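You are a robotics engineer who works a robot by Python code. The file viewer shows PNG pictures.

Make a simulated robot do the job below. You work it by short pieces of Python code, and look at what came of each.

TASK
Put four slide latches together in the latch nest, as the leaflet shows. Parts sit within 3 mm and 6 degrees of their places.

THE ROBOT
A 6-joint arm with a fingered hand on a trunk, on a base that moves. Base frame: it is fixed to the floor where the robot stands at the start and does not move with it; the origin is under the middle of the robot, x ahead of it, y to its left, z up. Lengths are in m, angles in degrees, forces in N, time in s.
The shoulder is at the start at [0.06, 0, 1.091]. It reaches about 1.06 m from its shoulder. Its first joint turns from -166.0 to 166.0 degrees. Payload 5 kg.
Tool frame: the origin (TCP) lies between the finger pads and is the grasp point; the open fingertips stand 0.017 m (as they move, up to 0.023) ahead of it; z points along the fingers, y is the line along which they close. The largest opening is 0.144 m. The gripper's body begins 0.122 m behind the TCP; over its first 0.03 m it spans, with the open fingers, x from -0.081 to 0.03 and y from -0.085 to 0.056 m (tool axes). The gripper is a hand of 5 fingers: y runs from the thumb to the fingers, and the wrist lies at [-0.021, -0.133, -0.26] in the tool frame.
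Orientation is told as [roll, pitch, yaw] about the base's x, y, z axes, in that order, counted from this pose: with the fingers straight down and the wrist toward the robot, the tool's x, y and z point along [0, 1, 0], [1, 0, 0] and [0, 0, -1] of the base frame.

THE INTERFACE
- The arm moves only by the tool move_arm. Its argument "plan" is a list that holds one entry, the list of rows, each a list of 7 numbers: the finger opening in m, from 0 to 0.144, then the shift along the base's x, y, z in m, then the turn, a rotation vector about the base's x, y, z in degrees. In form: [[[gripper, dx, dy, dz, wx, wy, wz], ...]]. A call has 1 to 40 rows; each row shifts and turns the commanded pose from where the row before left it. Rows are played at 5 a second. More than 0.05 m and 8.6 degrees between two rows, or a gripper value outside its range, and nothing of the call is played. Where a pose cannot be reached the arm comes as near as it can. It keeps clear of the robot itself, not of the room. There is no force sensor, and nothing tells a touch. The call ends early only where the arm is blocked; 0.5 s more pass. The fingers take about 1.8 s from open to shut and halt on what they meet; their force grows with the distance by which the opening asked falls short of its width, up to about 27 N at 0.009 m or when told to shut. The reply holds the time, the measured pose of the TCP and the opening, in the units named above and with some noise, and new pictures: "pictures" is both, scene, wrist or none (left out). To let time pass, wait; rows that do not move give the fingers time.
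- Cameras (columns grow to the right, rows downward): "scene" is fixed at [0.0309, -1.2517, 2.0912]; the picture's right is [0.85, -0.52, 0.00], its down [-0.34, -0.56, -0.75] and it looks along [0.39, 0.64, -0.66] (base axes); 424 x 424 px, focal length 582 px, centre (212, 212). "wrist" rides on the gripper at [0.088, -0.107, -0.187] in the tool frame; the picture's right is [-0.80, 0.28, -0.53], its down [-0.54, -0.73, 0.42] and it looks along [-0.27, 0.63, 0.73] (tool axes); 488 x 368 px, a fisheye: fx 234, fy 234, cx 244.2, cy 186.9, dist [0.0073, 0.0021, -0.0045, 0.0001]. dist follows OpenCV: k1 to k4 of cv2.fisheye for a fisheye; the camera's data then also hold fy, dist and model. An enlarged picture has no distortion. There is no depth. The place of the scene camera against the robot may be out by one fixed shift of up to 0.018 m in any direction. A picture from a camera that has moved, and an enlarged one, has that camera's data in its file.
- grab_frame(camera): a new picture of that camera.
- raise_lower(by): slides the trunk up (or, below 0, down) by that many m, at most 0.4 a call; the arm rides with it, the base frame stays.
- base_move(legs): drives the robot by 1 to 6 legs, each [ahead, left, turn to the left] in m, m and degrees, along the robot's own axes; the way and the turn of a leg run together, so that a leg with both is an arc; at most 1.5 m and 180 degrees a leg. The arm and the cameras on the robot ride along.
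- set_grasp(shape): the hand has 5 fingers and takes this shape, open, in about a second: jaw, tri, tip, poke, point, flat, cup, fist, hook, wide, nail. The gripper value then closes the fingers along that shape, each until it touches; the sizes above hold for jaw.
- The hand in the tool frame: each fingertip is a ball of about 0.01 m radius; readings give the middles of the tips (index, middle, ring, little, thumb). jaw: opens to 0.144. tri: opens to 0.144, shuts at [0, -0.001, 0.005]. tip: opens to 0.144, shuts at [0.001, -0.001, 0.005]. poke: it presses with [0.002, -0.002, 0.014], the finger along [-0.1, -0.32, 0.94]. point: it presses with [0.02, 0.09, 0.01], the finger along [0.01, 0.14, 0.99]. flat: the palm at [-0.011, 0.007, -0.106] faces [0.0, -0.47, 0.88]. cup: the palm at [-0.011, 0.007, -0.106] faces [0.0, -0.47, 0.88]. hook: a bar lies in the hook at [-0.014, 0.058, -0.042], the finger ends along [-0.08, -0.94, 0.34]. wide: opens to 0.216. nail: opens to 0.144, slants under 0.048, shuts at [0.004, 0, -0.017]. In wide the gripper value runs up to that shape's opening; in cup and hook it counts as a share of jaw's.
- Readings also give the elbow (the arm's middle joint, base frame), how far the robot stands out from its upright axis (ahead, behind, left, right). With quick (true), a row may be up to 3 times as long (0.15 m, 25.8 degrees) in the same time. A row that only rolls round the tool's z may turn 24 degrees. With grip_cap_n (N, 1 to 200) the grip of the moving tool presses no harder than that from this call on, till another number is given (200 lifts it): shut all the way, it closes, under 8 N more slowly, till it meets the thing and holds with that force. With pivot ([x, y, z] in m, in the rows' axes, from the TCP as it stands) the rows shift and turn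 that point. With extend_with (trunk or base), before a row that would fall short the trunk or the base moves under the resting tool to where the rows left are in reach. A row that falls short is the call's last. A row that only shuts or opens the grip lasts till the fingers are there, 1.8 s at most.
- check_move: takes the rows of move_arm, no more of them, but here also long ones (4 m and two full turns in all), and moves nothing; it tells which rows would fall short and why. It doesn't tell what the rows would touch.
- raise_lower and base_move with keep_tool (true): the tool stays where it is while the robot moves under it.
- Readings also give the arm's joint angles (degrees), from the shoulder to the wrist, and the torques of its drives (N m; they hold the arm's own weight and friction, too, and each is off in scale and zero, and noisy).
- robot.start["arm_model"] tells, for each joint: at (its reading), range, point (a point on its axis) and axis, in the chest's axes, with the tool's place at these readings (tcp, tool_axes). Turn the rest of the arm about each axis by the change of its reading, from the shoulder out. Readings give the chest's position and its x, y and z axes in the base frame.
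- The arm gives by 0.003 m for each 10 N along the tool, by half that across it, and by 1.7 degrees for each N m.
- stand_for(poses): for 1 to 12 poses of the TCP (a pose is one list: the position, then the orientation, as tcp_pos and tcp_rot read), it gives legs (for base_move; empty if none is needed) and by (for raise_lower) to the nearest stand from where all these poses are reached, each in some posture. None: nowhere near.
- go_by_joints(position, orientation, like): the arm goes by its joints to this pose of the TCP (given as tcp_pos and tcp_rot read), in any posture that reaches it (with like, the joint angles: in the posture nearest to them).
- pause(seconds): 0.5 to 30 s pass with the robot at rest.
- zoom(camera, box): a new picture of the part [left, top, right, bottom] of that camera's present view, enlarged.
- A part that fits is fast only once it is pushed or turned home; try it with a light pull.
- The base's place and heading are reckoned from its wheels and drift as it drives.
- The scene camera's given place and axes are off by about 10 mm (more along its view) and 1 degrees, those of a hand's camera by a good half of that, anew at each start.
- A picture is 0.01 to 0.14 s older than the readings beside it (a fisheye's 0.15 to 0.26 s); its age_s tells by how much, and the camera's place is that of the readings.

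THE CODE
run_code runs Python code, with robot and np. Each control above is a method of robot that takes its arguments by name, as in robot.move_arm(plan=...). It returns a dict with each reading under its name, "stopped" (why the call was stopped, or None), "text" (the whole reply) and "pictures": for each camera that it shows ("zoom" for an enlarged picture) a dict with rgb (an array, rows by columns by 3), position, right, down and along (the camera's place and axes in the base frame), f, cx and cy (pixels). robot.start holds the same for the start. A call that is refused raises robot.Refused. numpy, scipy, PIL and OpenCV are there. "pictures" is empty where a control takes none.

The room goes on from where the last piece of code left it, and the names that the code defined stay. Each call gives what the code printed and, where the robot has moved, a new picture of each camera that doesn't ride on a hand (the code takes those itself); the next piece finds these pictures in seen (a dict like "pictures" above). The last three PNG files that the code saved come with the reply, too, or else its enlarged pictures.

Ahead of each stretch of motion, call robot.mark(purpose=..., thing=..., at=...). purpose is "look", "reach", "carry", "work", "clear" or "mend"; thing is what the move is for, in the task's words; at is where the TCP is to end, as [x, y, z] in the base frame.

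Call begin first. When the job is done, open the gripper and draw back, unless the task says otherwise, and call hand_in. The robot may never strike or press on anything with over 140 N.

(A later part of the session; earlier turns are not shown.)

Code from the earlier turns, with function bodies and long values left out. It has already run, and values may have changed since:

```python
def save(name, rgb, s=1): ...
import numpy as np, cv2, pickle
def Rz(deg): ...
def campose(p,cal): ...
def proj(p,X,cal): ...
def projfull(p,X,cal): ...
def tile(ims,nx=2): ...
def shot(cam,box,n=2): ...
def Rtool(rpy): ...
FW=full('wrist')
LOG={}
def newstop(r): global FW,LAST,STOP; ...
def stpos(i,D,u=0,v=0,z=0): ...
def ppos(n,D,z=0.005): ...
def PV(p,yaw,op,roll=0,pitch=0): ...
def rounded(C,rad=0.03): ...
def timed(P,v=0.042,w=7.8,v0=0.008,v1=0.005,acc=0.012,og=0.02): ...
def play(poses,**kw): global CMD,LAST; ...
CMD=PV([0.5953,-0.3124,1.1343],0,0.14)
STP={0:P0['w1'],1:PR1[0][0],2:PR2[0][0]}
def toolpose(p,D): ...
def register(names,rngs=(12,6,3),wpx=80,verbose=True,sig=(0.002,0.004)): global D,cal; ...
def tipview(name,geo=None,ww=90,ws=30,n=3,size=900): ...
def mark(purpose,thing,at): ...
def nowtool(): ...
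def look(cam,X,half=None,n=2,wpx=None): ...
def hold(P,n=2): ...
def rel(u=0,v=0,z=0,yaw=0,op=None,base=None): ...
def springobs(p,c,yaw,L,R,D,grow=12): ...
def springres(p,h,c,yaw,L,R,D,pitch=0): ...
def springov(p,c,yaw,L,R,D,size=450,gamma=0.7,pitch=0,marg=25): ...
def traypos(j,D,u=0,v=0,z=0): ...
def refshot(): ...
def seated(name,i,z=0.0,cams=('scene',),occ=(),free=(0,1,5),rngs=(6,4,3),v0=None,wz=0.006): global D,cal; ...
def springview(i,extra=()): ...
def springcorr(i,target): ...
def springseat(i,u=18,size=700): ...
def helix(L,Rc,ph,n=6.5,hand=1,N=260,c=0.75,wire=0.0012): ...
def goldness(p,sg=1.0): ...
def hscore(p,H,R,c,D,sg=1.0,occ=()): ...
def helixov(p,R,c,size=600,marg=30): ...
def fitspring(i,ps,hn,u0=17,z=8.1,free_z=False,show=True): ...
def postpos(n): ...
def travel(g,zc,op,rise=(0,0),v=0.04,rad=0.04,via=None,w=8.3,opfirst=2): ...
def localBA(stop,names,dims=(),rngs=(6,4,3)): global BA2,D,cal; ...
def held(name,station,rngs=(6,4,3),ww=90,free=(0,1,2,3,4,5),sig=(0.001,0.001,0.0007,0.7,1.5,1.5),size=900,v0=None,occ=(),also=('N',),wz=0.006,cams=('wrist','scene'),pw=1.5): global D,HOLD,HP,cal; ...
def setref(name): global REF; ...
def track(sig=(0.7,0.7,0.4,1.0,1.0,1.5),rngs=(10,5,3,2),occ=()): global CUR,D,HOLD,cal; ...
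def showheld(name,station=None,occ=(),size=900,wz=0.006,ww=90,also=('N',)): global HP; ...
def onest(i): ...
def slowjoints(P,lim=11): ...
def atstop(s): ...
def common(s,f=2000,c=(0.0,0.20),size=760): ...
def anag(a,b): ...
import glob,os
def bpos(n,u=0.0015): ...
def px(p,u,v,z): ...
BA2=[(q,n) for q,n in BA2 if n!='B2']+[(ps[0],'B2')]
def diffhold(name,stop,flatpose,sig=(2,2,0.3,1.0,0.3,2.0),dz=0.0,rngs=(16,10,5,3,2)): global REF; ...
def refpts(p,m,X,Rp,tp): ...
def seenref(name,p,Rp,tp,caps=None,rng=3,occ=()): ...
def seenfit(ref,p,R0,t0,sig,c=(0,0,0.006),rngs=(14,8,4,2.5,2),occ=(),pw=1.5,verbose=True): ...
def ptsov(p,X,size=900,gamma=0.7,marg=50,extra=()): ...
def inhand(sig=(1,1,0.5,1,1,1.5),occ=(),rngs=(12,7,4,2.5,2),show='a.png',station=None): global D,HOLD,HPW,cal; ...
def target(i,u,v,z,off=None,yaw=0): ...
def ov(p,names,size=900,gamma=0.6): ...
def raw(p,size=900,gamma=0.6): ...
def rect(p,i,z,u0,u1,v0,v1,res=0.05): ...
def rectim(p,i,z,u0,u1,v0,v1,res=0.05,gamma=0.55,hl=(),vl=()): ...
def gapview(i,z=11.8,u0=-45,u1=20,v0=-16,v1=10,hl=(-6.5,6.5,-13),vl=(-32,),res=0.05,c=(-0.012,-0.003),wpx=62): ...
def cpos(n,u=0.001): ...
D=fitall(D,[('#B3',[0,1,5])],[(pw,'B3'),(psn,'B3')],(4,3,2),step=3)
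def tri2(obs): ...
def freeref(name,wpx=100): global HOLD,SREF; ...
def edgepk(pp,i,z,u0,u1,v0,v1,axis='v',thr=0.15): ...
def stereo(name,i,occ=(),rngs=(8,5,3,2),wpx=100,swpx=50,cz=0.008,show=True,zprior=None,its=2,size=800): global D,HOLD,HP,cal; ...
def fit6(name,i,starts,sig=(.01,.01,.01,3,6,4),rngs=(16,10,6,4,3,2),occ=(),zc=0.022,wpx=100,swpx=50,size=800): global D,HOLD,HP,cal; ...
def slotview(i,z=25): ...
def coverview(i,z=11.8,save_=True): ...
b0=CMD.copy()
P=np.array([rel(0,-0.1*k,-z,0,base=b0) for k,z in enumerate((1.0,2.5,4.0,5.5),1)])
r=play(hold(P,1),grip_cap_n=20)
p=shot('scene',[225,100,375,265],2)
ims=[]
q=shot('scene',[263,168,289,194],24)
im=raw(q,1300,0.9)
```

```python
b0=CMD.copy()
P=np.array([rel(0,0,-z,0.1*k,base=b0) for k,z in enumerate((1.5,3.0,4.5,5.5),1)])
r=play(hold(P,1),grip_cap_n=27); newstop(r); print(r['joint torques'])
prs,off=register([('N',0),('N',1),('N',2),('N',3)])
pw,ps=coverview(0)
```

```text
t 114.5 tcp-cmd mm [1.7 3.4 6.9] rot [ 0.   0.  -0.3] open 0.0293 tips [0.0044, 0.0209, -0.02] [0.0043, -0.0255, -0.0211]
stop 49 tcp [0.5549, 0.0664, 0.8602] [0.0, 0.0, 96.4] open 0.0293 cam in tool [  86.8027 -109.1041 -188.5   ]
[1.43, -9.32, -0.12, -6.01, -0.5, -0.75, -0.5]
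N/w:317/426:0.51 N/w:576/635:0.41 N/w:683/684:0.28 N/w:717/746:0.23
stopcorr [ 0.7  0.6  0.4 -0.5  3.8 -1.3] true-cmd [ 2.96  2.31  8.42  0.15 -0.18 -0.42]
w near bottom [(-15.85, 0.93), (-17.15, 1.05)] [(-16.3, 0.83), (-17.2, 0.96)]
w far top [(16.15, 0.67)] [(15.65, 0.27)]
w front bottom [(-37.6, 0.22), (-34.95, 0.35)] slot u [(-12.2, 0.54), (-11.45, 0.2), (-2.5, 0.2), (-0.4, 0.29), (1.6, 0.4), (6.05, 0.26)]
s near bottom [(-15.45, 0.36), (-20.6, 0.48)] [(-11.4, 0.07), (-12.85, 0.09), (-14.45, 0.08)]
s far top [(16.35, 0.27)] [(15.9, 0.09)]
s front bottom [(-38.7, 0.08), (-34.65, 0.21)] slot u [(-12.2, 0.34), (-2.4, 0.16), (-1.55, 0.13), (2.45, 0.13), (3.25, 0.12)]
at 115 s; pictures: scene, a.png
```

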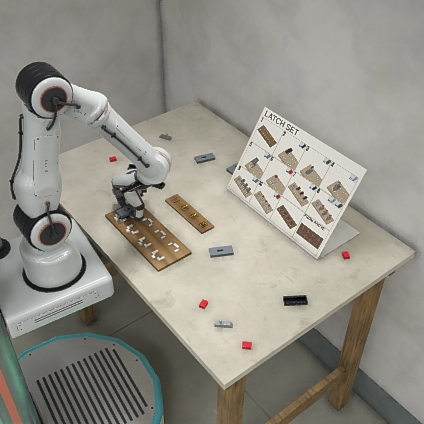

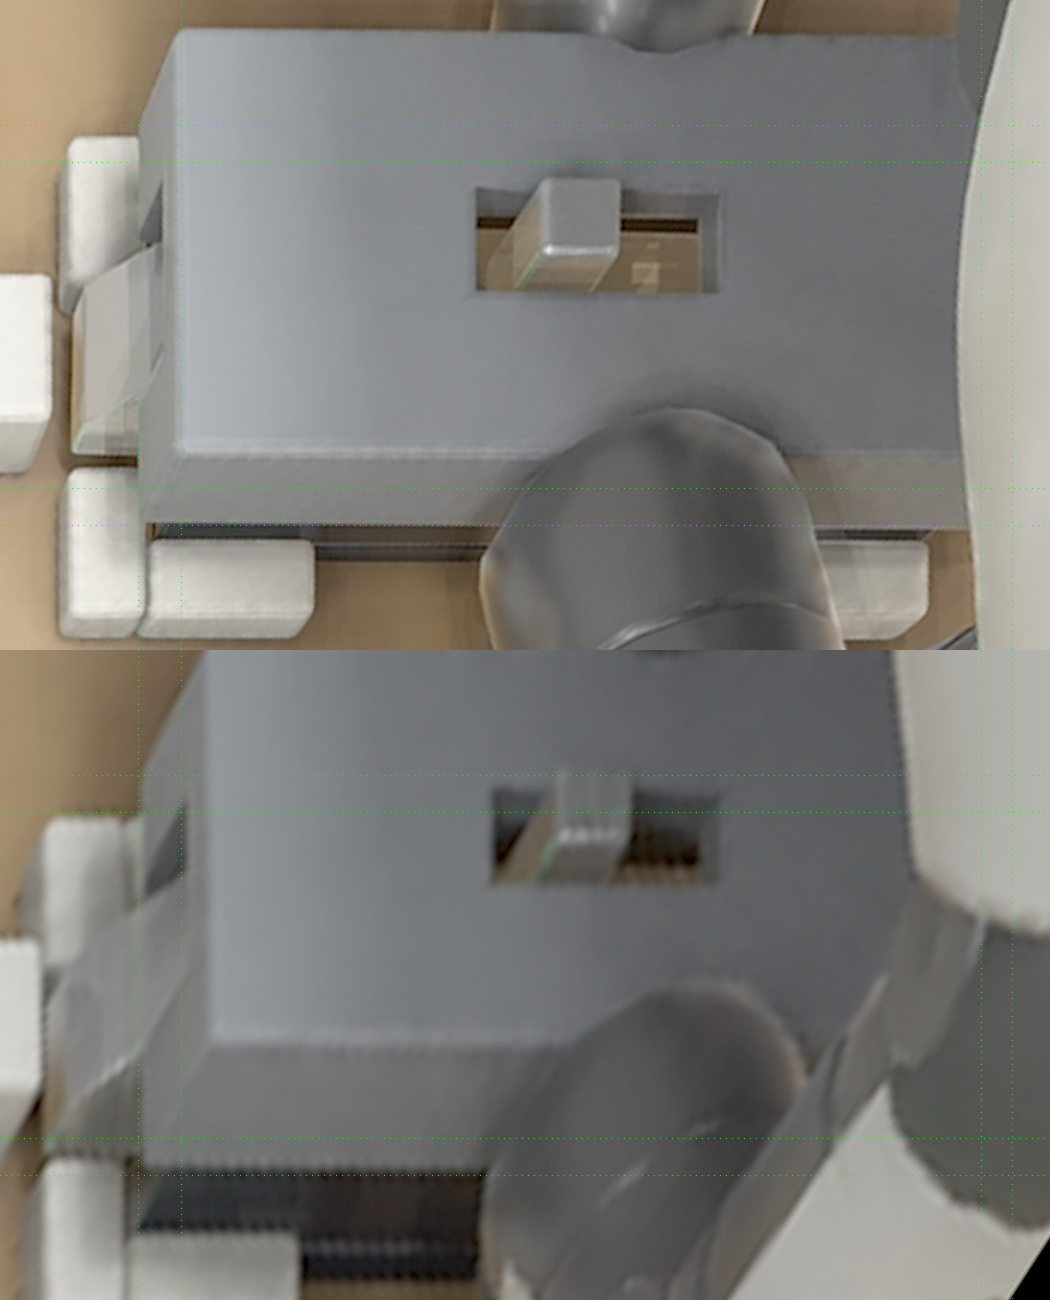

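```python
ims=[]
for s in (39,43,45,46,47,48,49):
    pp=LOG[s]['prs'][0][0]
    a=[edgepk(pp,0,0.3,u0,u0+4,-15,-12.2,thr=0.5) for u0 in (-16.5,-12.5,-8.5)]
    b=edgepk(pp,0,4.8,-30,-21,-15,-13,thr=0.5); c=edgepk(pp,0,4.8,22,30,-15,-13,thr=0.5)
    print(s,a,'blocks',b,c)
    if s in (43,46,47,49): ims.append(rectim(pp,0,3,-42,40,-19,-5,0.06,gamma=0.45,hl=(-13,),vl=(-32,32)))
save('a.png',np.vstack(ims))
p1=look('wrist',stpos(0,D,u=-0.034,v=-0.004,z=0.012),wpx=36,n=6); p2=look('scene',stpos(0,D,u=-0.030,v=-0.004,z=0.012),wpx=17,n=16)
save('b.png',tile([raw(p1,800,0.5),raw(p2,800,0.5)],2))
```

```text
39 [[(-12.4, 0.07), (-12.8, 0.13)], [(-12.5, 0.01), (-14.0, 0.01), (-14.45, 0.01)], [(-14.15, 0.04), (-14.65, 0.04)]] blocks [(-13.6, 0.65)] [(-13.15, 0.2), (-13.5, 0.18)]
43 [[(-12.8, 0.4)], [(-12.75, 0.42)], [(-12.7, 0.45)]] blocks [(-13.55, 0.72), (-14.0, 0.43)] [(-13.2, 0.01), (-13.75, 0.0), (-14.4, 0.0)]
45 [[(-12.8, 0.38)], [(-12.75, 0.43)], [(-12.7, 0.43)]] blocks [(-13.55, 0.84)] [(-14.45, 0.05)]
46 [[(-12.8, 0.4)], [(-12.8, 0.44)], [(-12.75, 0.4)]] blocks [(-13.55, 1.15)] [(-13.6, 0.71)]
47 [[(-13.05, 0.44)], [(-13.05, 0.45)], [(-13.05, 0.39)]] blocks [(-13.55, 1.06)] [(-13.5, 0.55)]
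48 [[(-13.2, 0.41)], [(-13.2, 0.44)], [(-13.25, 0.39)]] blocks [(-13.55, 1.01)] [(-13.65, 0.6)]
49 [[(-13.1, 0.41)], [(-13.1, 0.46)], [(-13.1, 0.42)]] blocks [(-13.55, 1.03)] [(-13.6, 0.73)]
at 115 s; pictures: a.png, b.png
```

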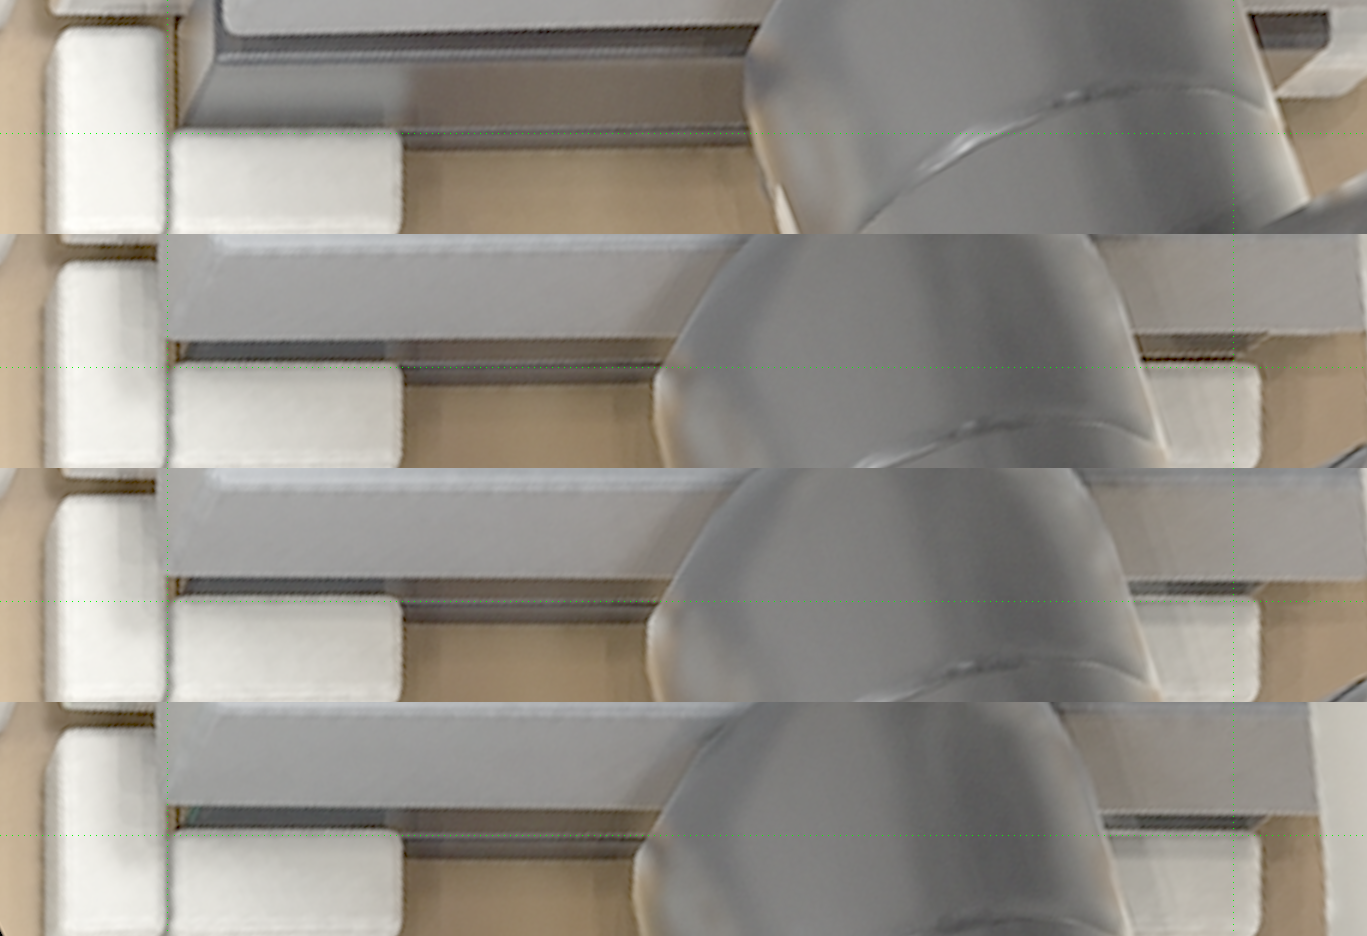

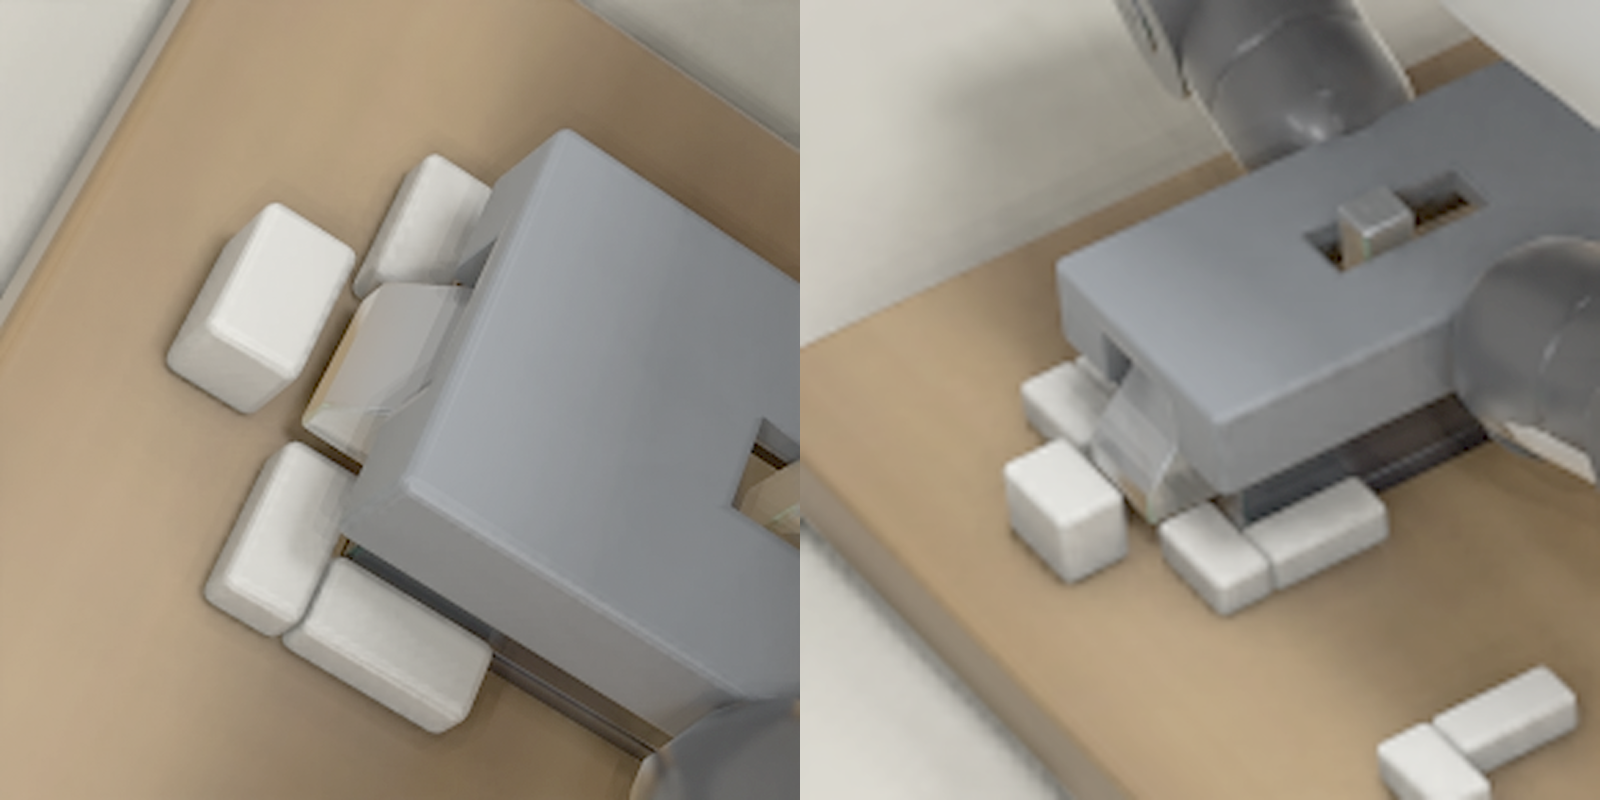

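```python
b0=CMD.copy()
top=PV(stpos(0,D,0.011,0.002,0.054),96.4,0.040)-np.array([0.002,0.0012,-0.0005,0,0,0,0])
mark('clear','cover',top)
P=np.array([rel(0,0,4,base=b0),rel(0,0,8.5,base=b0),rel(0,0,9.5,op=0.040,base=b0),rel(0,0,9.5,op=0.040,base=b0)])
r=play(P); print(r['joint torques'])
a=rel(0,0,24)
P=timed(rounded([CMD,a,top],0.012),v=0.016,v0=0.005,v1=0.005,acc=0.006); P[:,6]=0.040
r=play(P); newstop(r)
prs,off=register([('N',0),('N',1),('N',2),('N',3)])
pw,ps=coverview(0)
save('b.png',tile([raw(look('wrist',stpos(0,D,z=0.012),wpx=80,n=4),800,0.55),raw(look('scene',stpos(0,D,z=0.012),wpx=32,n=12),800,0.55)],2))
```

```text
t 115.8 tcp-cmd mm [ 2.2  0.7 -0.8] rot [ 0.   0.3 -0.1] open 0.0362 tips [0.0043, 0.0263, -0.0183] [0.0023, -0.0301, -0.0203]
[1.15, -14.74, -0.21, -10.45, 1.4, 1.7, -0.13]
t 117.4 tcp-cmd mm [ 2.6  2.6 -0.2] rot [ 0.1  0.1 -0.3] open 0.0393 tips [0.0024, 0.0298, -0.017] [0.0028, -0.0308, -0.0184]
stop 50 tcp [0.5627, 0.0696, 0.9147] [0.1, 0.1, 96.1] open 0.0393 cam in tool [  87.6274 -107.6588 -187.6597]
N/w:527/665:0.39 N/w:753/755:0.43 N/w:894/896:0.43 N/w:794/794:0.33
stopcorr [ 1.5  0.5 -1.2 -2.   6.9  0.4] true-cmd [ 2.89  2.43 -1.73  0.4   0.1  -0.21]
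w near bottom [(-12.05, 0.09), (-13.3, 0.28), (-17.1, 0.13), (-18.75, 0.17), (-20.2, 0.17)] [(-16.9, 0.16), (-17.95, 0.11), (-18.75, 0.05), (-20.25, 0.13), (-21.2, 0.06)]
w far top [(14.85, 0.43)] [(14.9, 0.48)]
w front bottom [(-38.3, 0.11), (-37.2, 0.12), (-36.25, 0.1), (-35.25, 0.17), (-33.15, 0.15)] slot u [(-12.55, 0.61), (-10.7, 0.27), (-2.15, 0.32), (-0.4, 0.22), (1.3, 0.24), (5.9, 0.3)]
s near bottom [(-16.65, 0.42), (-20.55, 0.51)] [(-16.6, 0.38), (-20.55, 0.5)]
s far top [(15.3, 0.27)] [(15.35, 0.14)]
s front bottom [(-38.4, 0.07), (-37.35, 0.06), (-34.85, 0.19)] slot u [(-12.2, 0.54), (-11.3, 0.24), (-2.35, 0.25), (5.9, 0.24)]
at 117 s; pictures: scene, a.png, b.png
```

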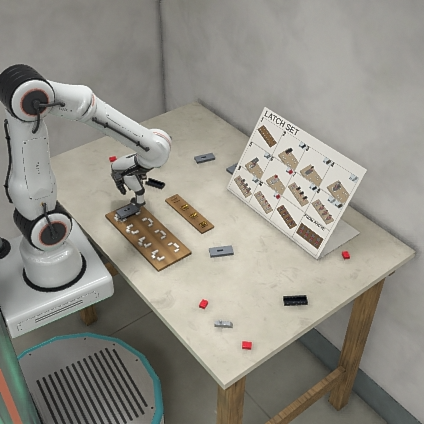

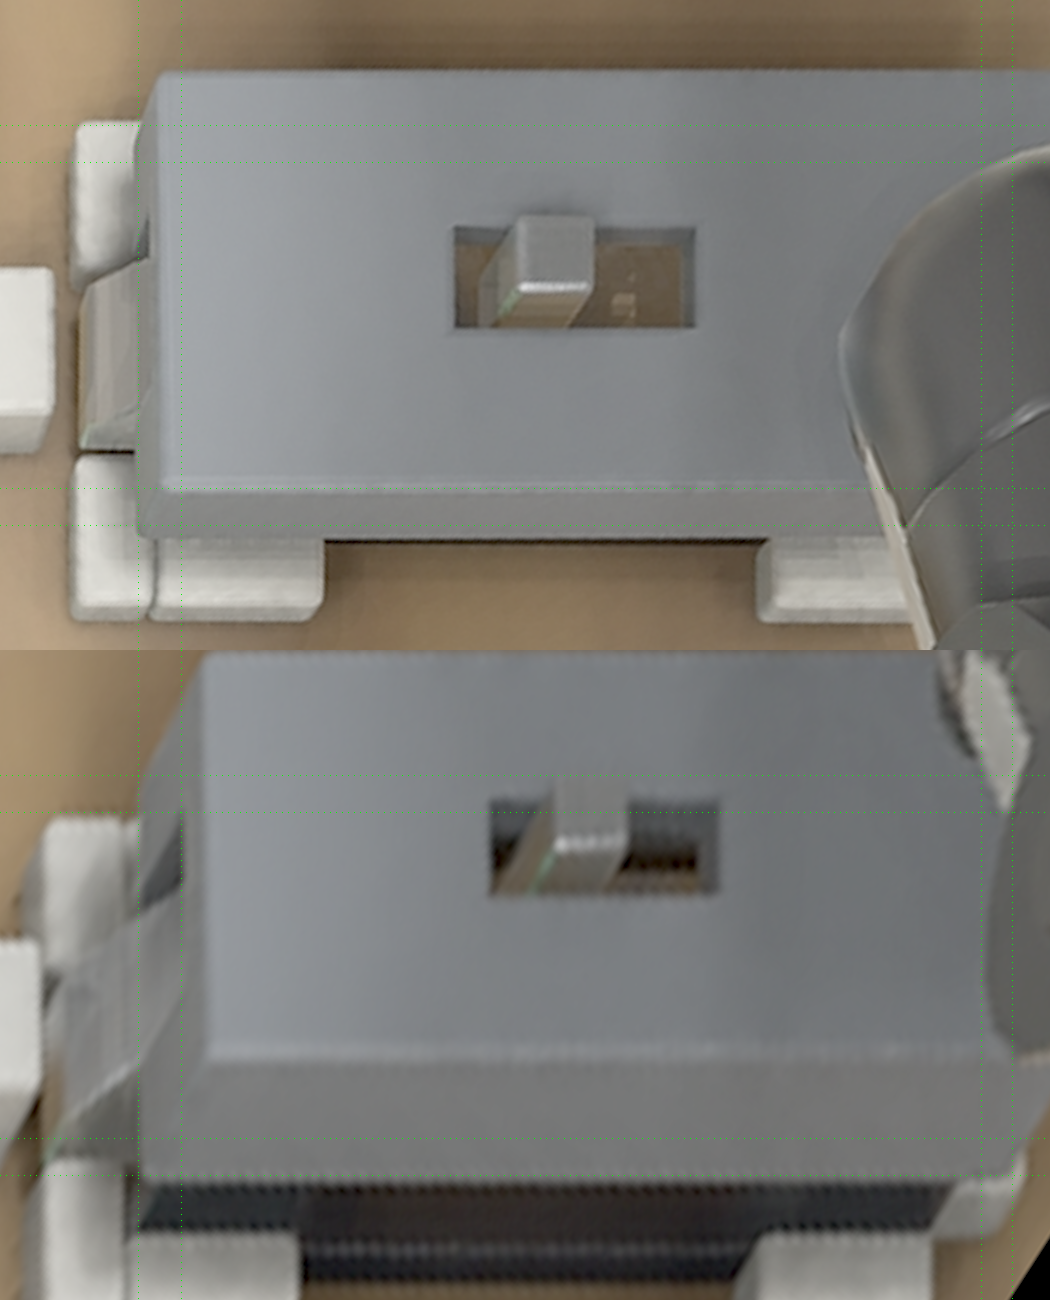

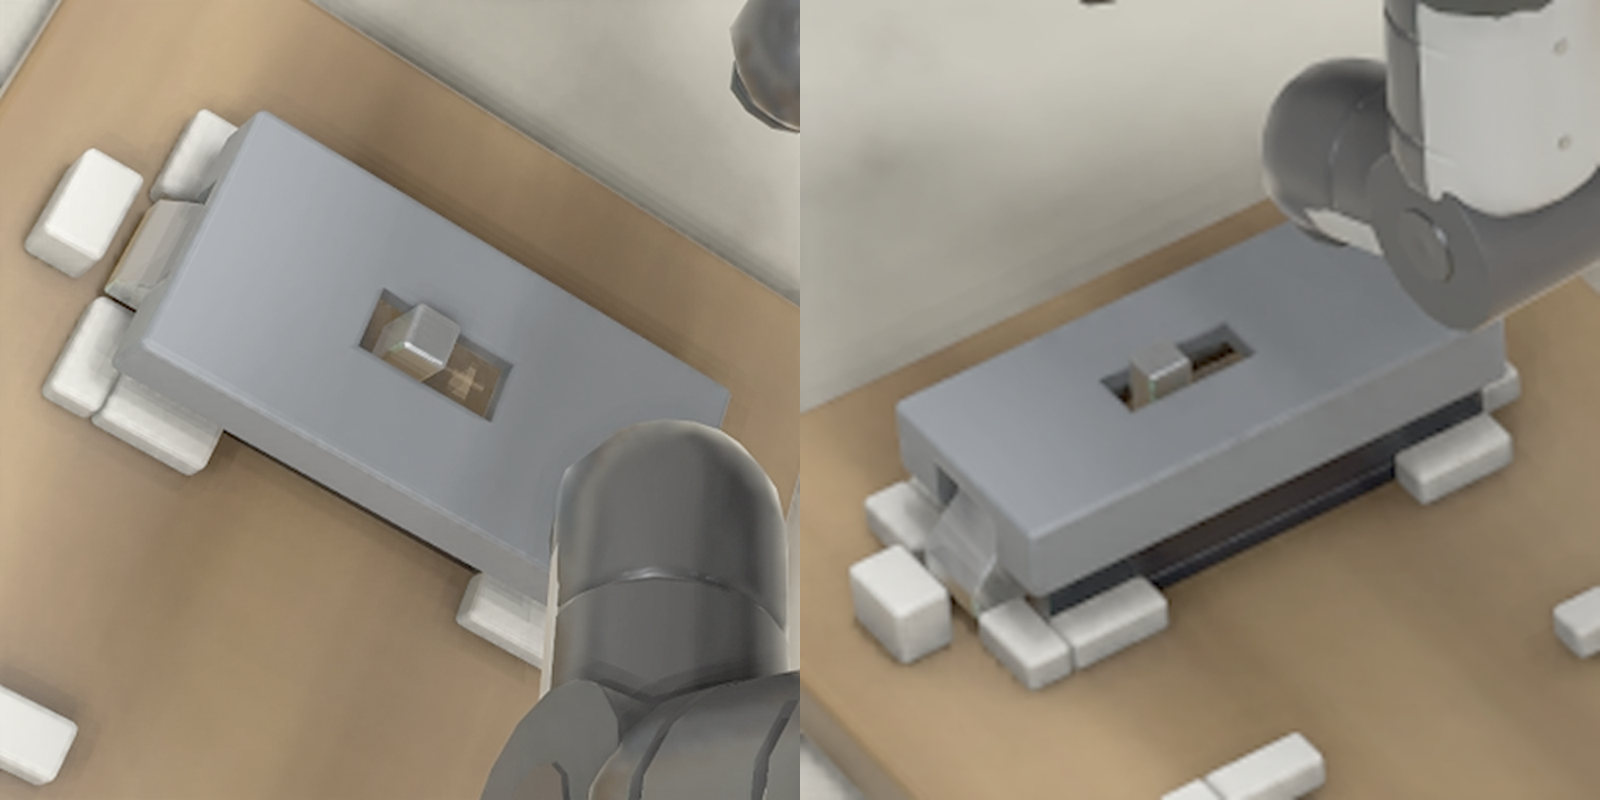

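```python
def notchpt(n): return ppos(n,D,0)+Rz(D['@'+n][2])@np.array([-0.033,0,0.004])
for n in ('C1','C3','C4'): print(n,projfull(FW,notchpt(n),D))
a=look('wrist',notchpt('C1'),wpx=22,n=12); b=look('scene',notchpt('C1'),wpx=12,n=20)
save('a.png',tile([raw(a,800,0.6),raw(b,800,0.6)],2)); save('w.png',FW['rgb'],2)
for s in sorted(LOG):
    if 'prs' in LOG[s]: print(s,[n for p,n in LOG[s]['prs'] if n[0]=='C'],end='; ')
print([(p['cam'],p['stop'],n) for p,n in BA2 if n[0]=='C'])
```

```text
C1 [[369.797 270.765]]
C3 [[207.3201 472.1066]]
C4 [[389.4843 333.9524]]
3 ['C3']; 4 ['C3']; 5 ['C3']; 6 ['C3']; 7 ['C3']; 8 ['C3']; 9 ['C3']; 10 ['C2']; 11 ['C2']; 12 ['C3']; 13 []; 14 []; 15 []; 16 ['C2']; 17 ['C2']; 18 ['C2']; 19 ['C2']; 20 ['C3']; 21 ['C3']; 22 ['C3']; 23 []; 24 []; 25 []; 26 []; 27 ['C1', 'C4', 'C2']; 28 ['C1', 'C4']; 29 ['C1', 'C4']; 30 ['C1', 'C4']; 31 ['C2']; 32 ['C3']; 33 ['C3']; 34 ['C3']; 36 ['C2']; 37 ['C2']; 38 ['C2']; 39 ['C2']; 40 ['C2']; 41 ['C2']; 42 []; 43 []; 44 []; 45 []; 46 []; 47 []; 48 []; 49 []; 50 []; [('scene', 0, 'C1'), ('scene', 0, 'C2'), ('scene', 0, 'C3'), ('wrist', 0, 'C1'), ('wrist', 0, 'C2'), ('wrist', 0, 'C3'), ('wrist', 0, 'C4'), ('wrist', 1, 'C3'), ('wrist', 1, 'C4'), ('wrist', 1, 'C1'), ('wrist', 2, 'C3'), ('wrist', 5, 'C3'), ('wrist', 9, 'C3'), ('wrist', 11, 'C2'), ('wrist', 12, 'C3'), ('wrist', 20, 'C3'), ('wrist', 27, 'C1'), ('wrist', 27, 'C4'), ('wrist', 32, 'C3')]
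at 117 s; pictures: a.png, w.png
```

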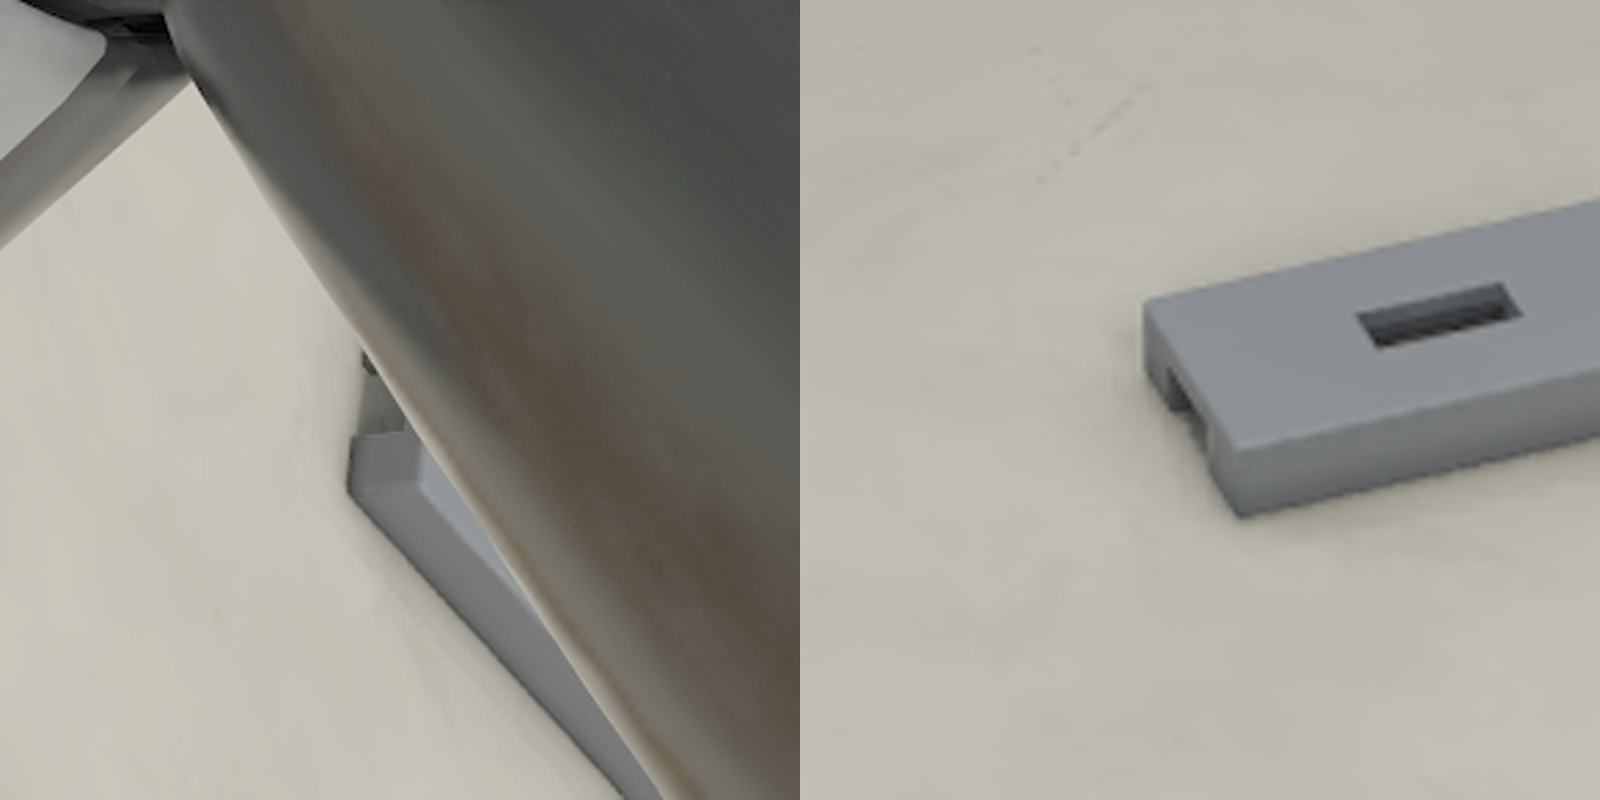

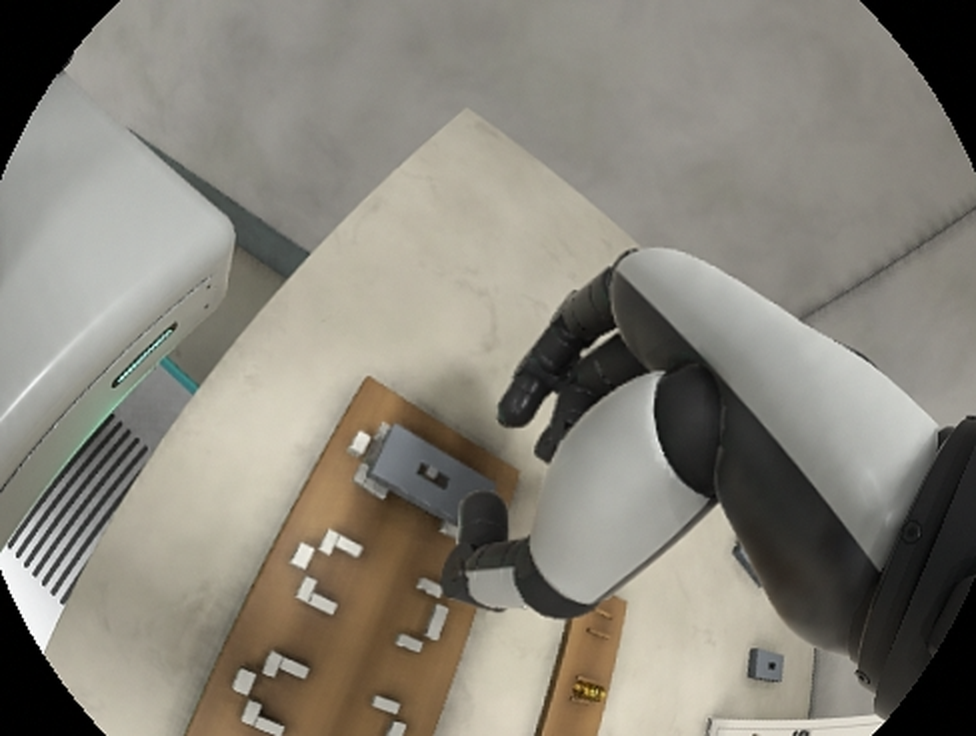

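```python
cands=[]
for s in sorted(LOG):
    for p,n in LOG[s].get('prs',[]):
        if n[0]=='C' and s<42:
            R=Rz(D['@'+n][2]); c=ppos(n,D,0)+R@np.array([-0.035,0,0.003]); d=R.T@(campose(p,D)[1]-c); uv=proj(p,c,D)[0]
            if d[0]<0 and 0<uv[0]<p['rgb'].shape[1] and 0<uv[1]<p['rgb'].shape[0]: cands.append((s,n,p,c,d))
for p,n in BA2:
    if n[0]=='C' and p['cam']=='wrist' and p['stop']<3:
        R=Rz(D['@'+n][2]); c=ppos(n,D,0)+R@np.array([-0.035,0,0.003]); d=R.T@(campose(p,D)[1]-c)
        if d[0]<0: cands.append((p['stop'],n,p,c,d))
for s,n,p,c,d in cands: print(s,n,np.round(d,3),round(p['f']/np.linalg.norm(d)/1000,1),'px/mm',round(-d[0]/d[2],2))
def cropat(p,c,hmm,size=450,gamma=0.5):
    m=proj(p,c,D)[0]; h=hmm/1000*p['f']/np.linalg.norm(campose(p,D)[1]-c); s=size/2/h
    M=np.array([[s,0,size/2-s*m[0]+(s-1)/2],[0,s,size/2-s*m[1]+(s-1)/2]])
    return cv2.warpAffine((255*(p['rgb']/255.)**gamma).astype(np.uint8),M,(size,size),flags=cv2.INTER_CUBIC)
best=sorted(cands,key=lambda a:a[4][0]/a[4][2]/np.linalg.norm(a[4]))[:8]; print([(b[0],b[1]) for b in best])
save('a.png',tile([cropat(p,c,20) for s,n,p,c,d in best],4))
```

```text
3 C3 [-0.008 -0.342  0.208] 2.8 px/mm 0.04
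4 C3 [-0.008 -0.341  0.207] 2.8 px/mm 0.04
5 C3 [-0.007 -0.341  0.207] 2.8 px/mm 0.04
6 C3 [-0.008 -0.341  0.209] 2.8 px/mm 0.04
7 C3 [-0.006 -0.341  0.206] 2.8 px/mm 0.03
8 C3 [-0.006 -0.341  0.207] 2.8 px/mm 0.03
9 C3 [-0.006 -0.34   0.231] 2.8 px/mm 0.03
10 C2 [-0.018 -0.222  0.233] 4.3 px/mm 0.08
11 C2 [-0.018 -0.223  0.231] 4.3 px/mm 0.08
12 C3 [-0.183 -0.144  0.23 ] 4.0 px/mm 0.79
16 C2 [-0.015 -0.225  0.202] 4.5 px/mm 0.07
17 C2 [-0.013 -0.226  0.197] 4.6 px/mm 0.07
18 C2 [-0.014 -0.226  0.196] 4.5 px/mm 0.07
19 C2 [-0.014 -0.226  0.195] 4.6 px/mm 0.07
27 C1 [-0.095  0.209  0.213] 4.0 px/mm 0.45
28 C1 [-0.1    0.207  0.191] 4.1 px/mm 0.53
29 C1 [-0.101  0.207  0.193] 4.1 px/mm 0.52
30 C1 [-0.1    0.208  0.213] 4.0 px/mm 0.47
31 C2 [-0.022 -0.224  0.223] 4.4 px/mm 0.1
36 C2 [-0.029 -0.225  0.213] 4.4 px/mm 0.14
37 C2 [-0.031 -0.225  0.208] 4.5 px/mm 0.15
38 C2 [-0.028 -0.227  0.207] 4.5 px/mm 0.14
39 C2 [-0.029 -0.228  0.206] 4.5 px/mm 0.14
40 C2 [-0.047 -0.107  0.201] 5.8 px/mm 0.24
41 C2 [-0.049 -0.107  0.184] 6.2 px/mm 0.27
0 C1 [-0.527 -0.44   0.473] 1.0 px/mm 1.11
0 C2 [-0.207 -0.3    0.473] 1.1 px/mm 0.44
0 C3 [-0.395 -0.075  0.473] 2.5 px/mm 0.83
1 C3 [-0.174 -0.087  0.473] 2.7 px/mm 0.37
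1 C1 [-0.313 -0.497  0.473] 0.8 px/mm 0.66
2 C3 [-0.001 -0.342  0.249] 2.8 px/mm 0.0
[(12, 'C3'), (28, 'C1'), (29, 'C1'), (30, 'C1'), (27, 'C1'), (0, 'C3'), (0, 'C1'), (41, 'C2')]
at 117 s; pictures: a.png
```

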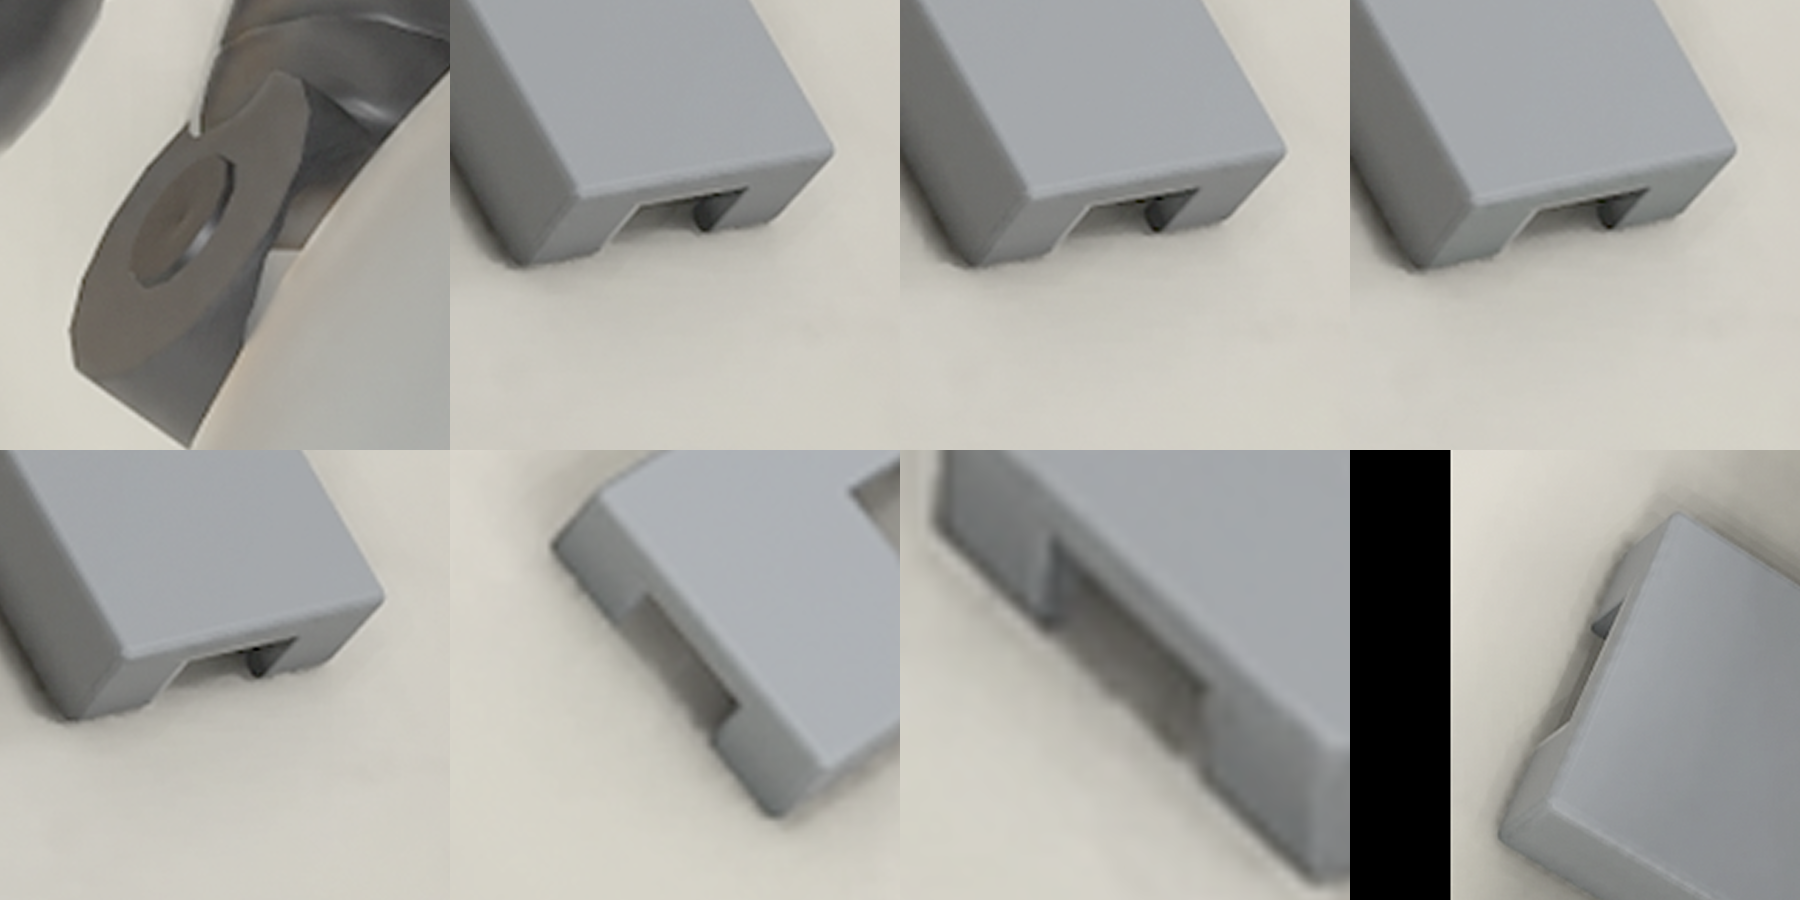

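```python
ims=[]
for s,n,p,c,d in best[1:5]:
    R=Rz(D['@'+n][2]); c0=ppos(n,D,0); res=0.02
    us=np.arange(-38,-29,res); zs=np.arange(9,-2,-res); U,Zz=np.meshgrid(us,zs)
    X=c0+(np.c_[U.ravel(),np.full(U.size,-6.55),Zz.ravel()]/1000)@R.T; uv=proj(p,X,D)-0.5
    a=cv2.remap(p['rgb'].astype(np.float32),uv[:,0].reshape(U.shape).astype(np.float32),uv[:,1].reshape(U.shape).astype(np.float32),cv2.INTER_CUBIC)
    im=(255*np.clip(a/150,0,1)**0.8).astype(np.uint8).copy()
    for u in (-35,-34,-33,-32): im[::8,int((u+38)/res)]=(0,255,0)
    im[int(9/res),::8]=(0,255,0); ims.append(im)
    k=(zs<2.0)&(zs>0.8); print(s,np.round(a[k].mean((0,2))[100:350:10]))
save('a.png',np.hstack(ims))
```

```text
28 [101.  88.  69.  54.  50.  46.  32.  16.  11.  13.  13.  12.  11.  11.  11.  11.  11.   9.   6.   8.  21.  41.  60.  70.  69.]
29 [88. 69. 58. 53. 49. 37. 19. 10. 11. 12. 11. 11. 11. 10. 10. 10.  9.  6.  5. 13. 29. 50. 67. 72. 69.]
30 [102.  84.  63.  52.  48.  38.  21.  12.  13.  14.  13.  13.  13.  12.  10.  10.   8.   8.  17.  40.  65.  76.  72.  69.  70.]
27 [107.  96.  74.  57.  52.  43.  25.  12.  12.  13.  12.  12.  12.  11.  10.   9.   7.   9.  26.  53.  71.  73.  69.  67.  68.]
at 117 s; pictures: a.png
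```

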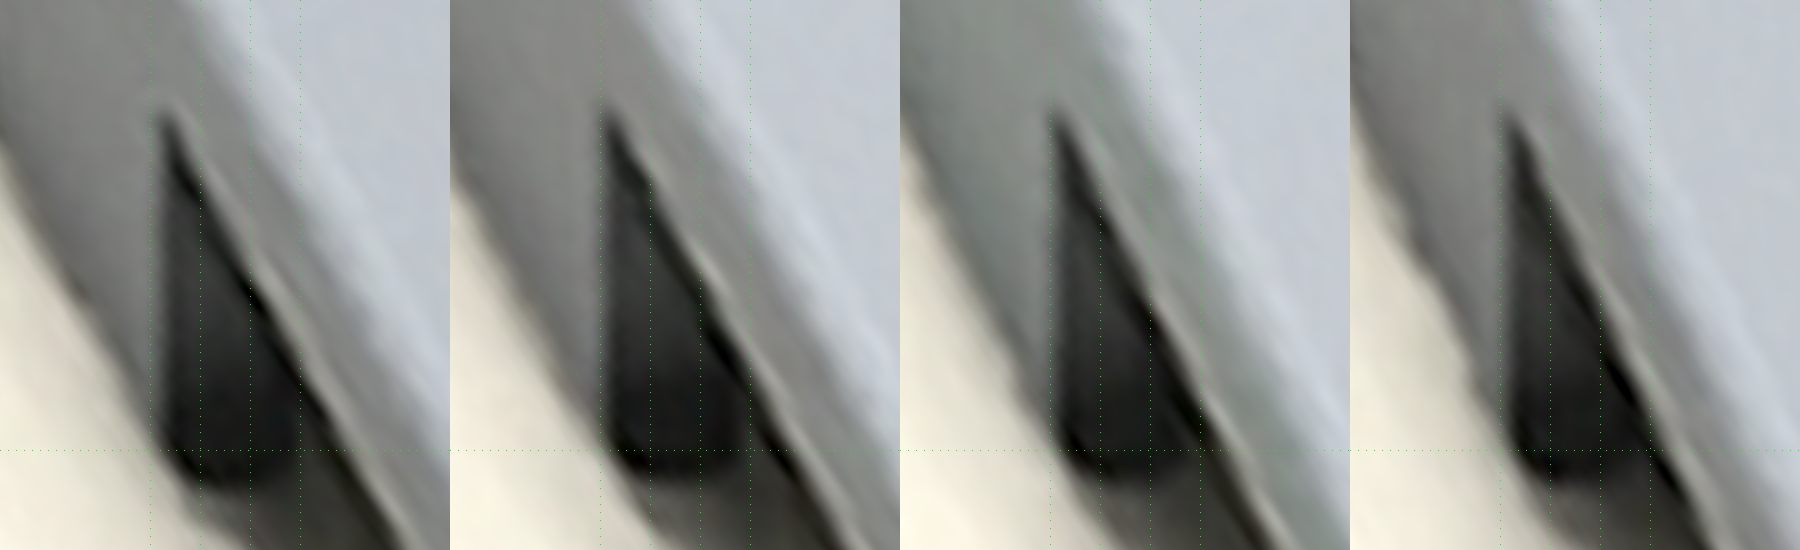

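```python
Rs,ts=toolpose(STP[45],D); c45=stpos(0,D,0.0009,0.0001,0.0152); print('in tool at 45',Rs.T@(c45-ts)*1000)
Rs,ts=toolpose(STP[46],D); print('in tool at 46',Rs.T@(stpos(0,D,0,0.0003,0.0122)-ts)*1000)
D['#C2']=np.r_[stpos(0,D,-0.0002,-0.0011,0.0122),0,0,D['@N'][2]]
HOLD=(Rtool([0,0,90]).T,np.array([0.0035,-0.0004,-0.0039]))
offN=np.array([0.0023,0.0014,-0.0006,0,0,-0.35,0])
g=target(0,-0.5,-1.1,12.2,off=offN,yaw=0); g[6]=0.040; print(g,CMD)
a=g.copy(); a[2]+=0.022
P=timed(rounded([CMD,a,g],0.012),v=0.014,v0=0.005,v1=0.002,acc=0.005); P[:,6]=0.040
mark('mend','cover',g)
r=play(hold(P,1)); newstop(r)
prs,off=register([('N',0),('N',1),('N',2),('N',3)])
Rt,tt=nowtool(); print('cover in tool',Rt.T@(D['#C2'][:3]-tt)*1000)
tv=tipview('C2',ww=110,ws=45)
```

```text
in tool at 45 [ 3.7596  0.267  -3.0743]
in tool at 46 [ 3.8354 -0.4037 -5.91  ]
[ 0.5521  0.0633  0.8693  0.      0.     96.3742  0.04  ] [ 0.5601  0.067   0.9149  0.      0.     96.4     0.04  ]
t 119.1 tcp-cmd mm [ 2.1  2.1 -0.2] rot [ 0.2  0.1 -0.3] open 0.0393 tips [0.0024, 0.0298, -0.017] [0.0028, -0.0308, -0.0184]
stop 51 tcp [0.5542, 0.0654, 0.8691] [0.2, 0.1, 96.1] open 0.0393 cam in tool [  85.7988 -108.1908 -187.4131]
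N/w:325/448:0.47 N/w:562/617:0.39 N/w:738/739:0.21 N/w:773/777:0.27
stopcorr [-0.8  0.2  0.3 -0.3  2.9  1.8] true-cmd [ 2.45  1.62 -0.06  0.31  0.04 -0.17]
cover in tool [ 3.395  -0.5936 -3.3444]
at 119 s; pictures: scene, b.png
```

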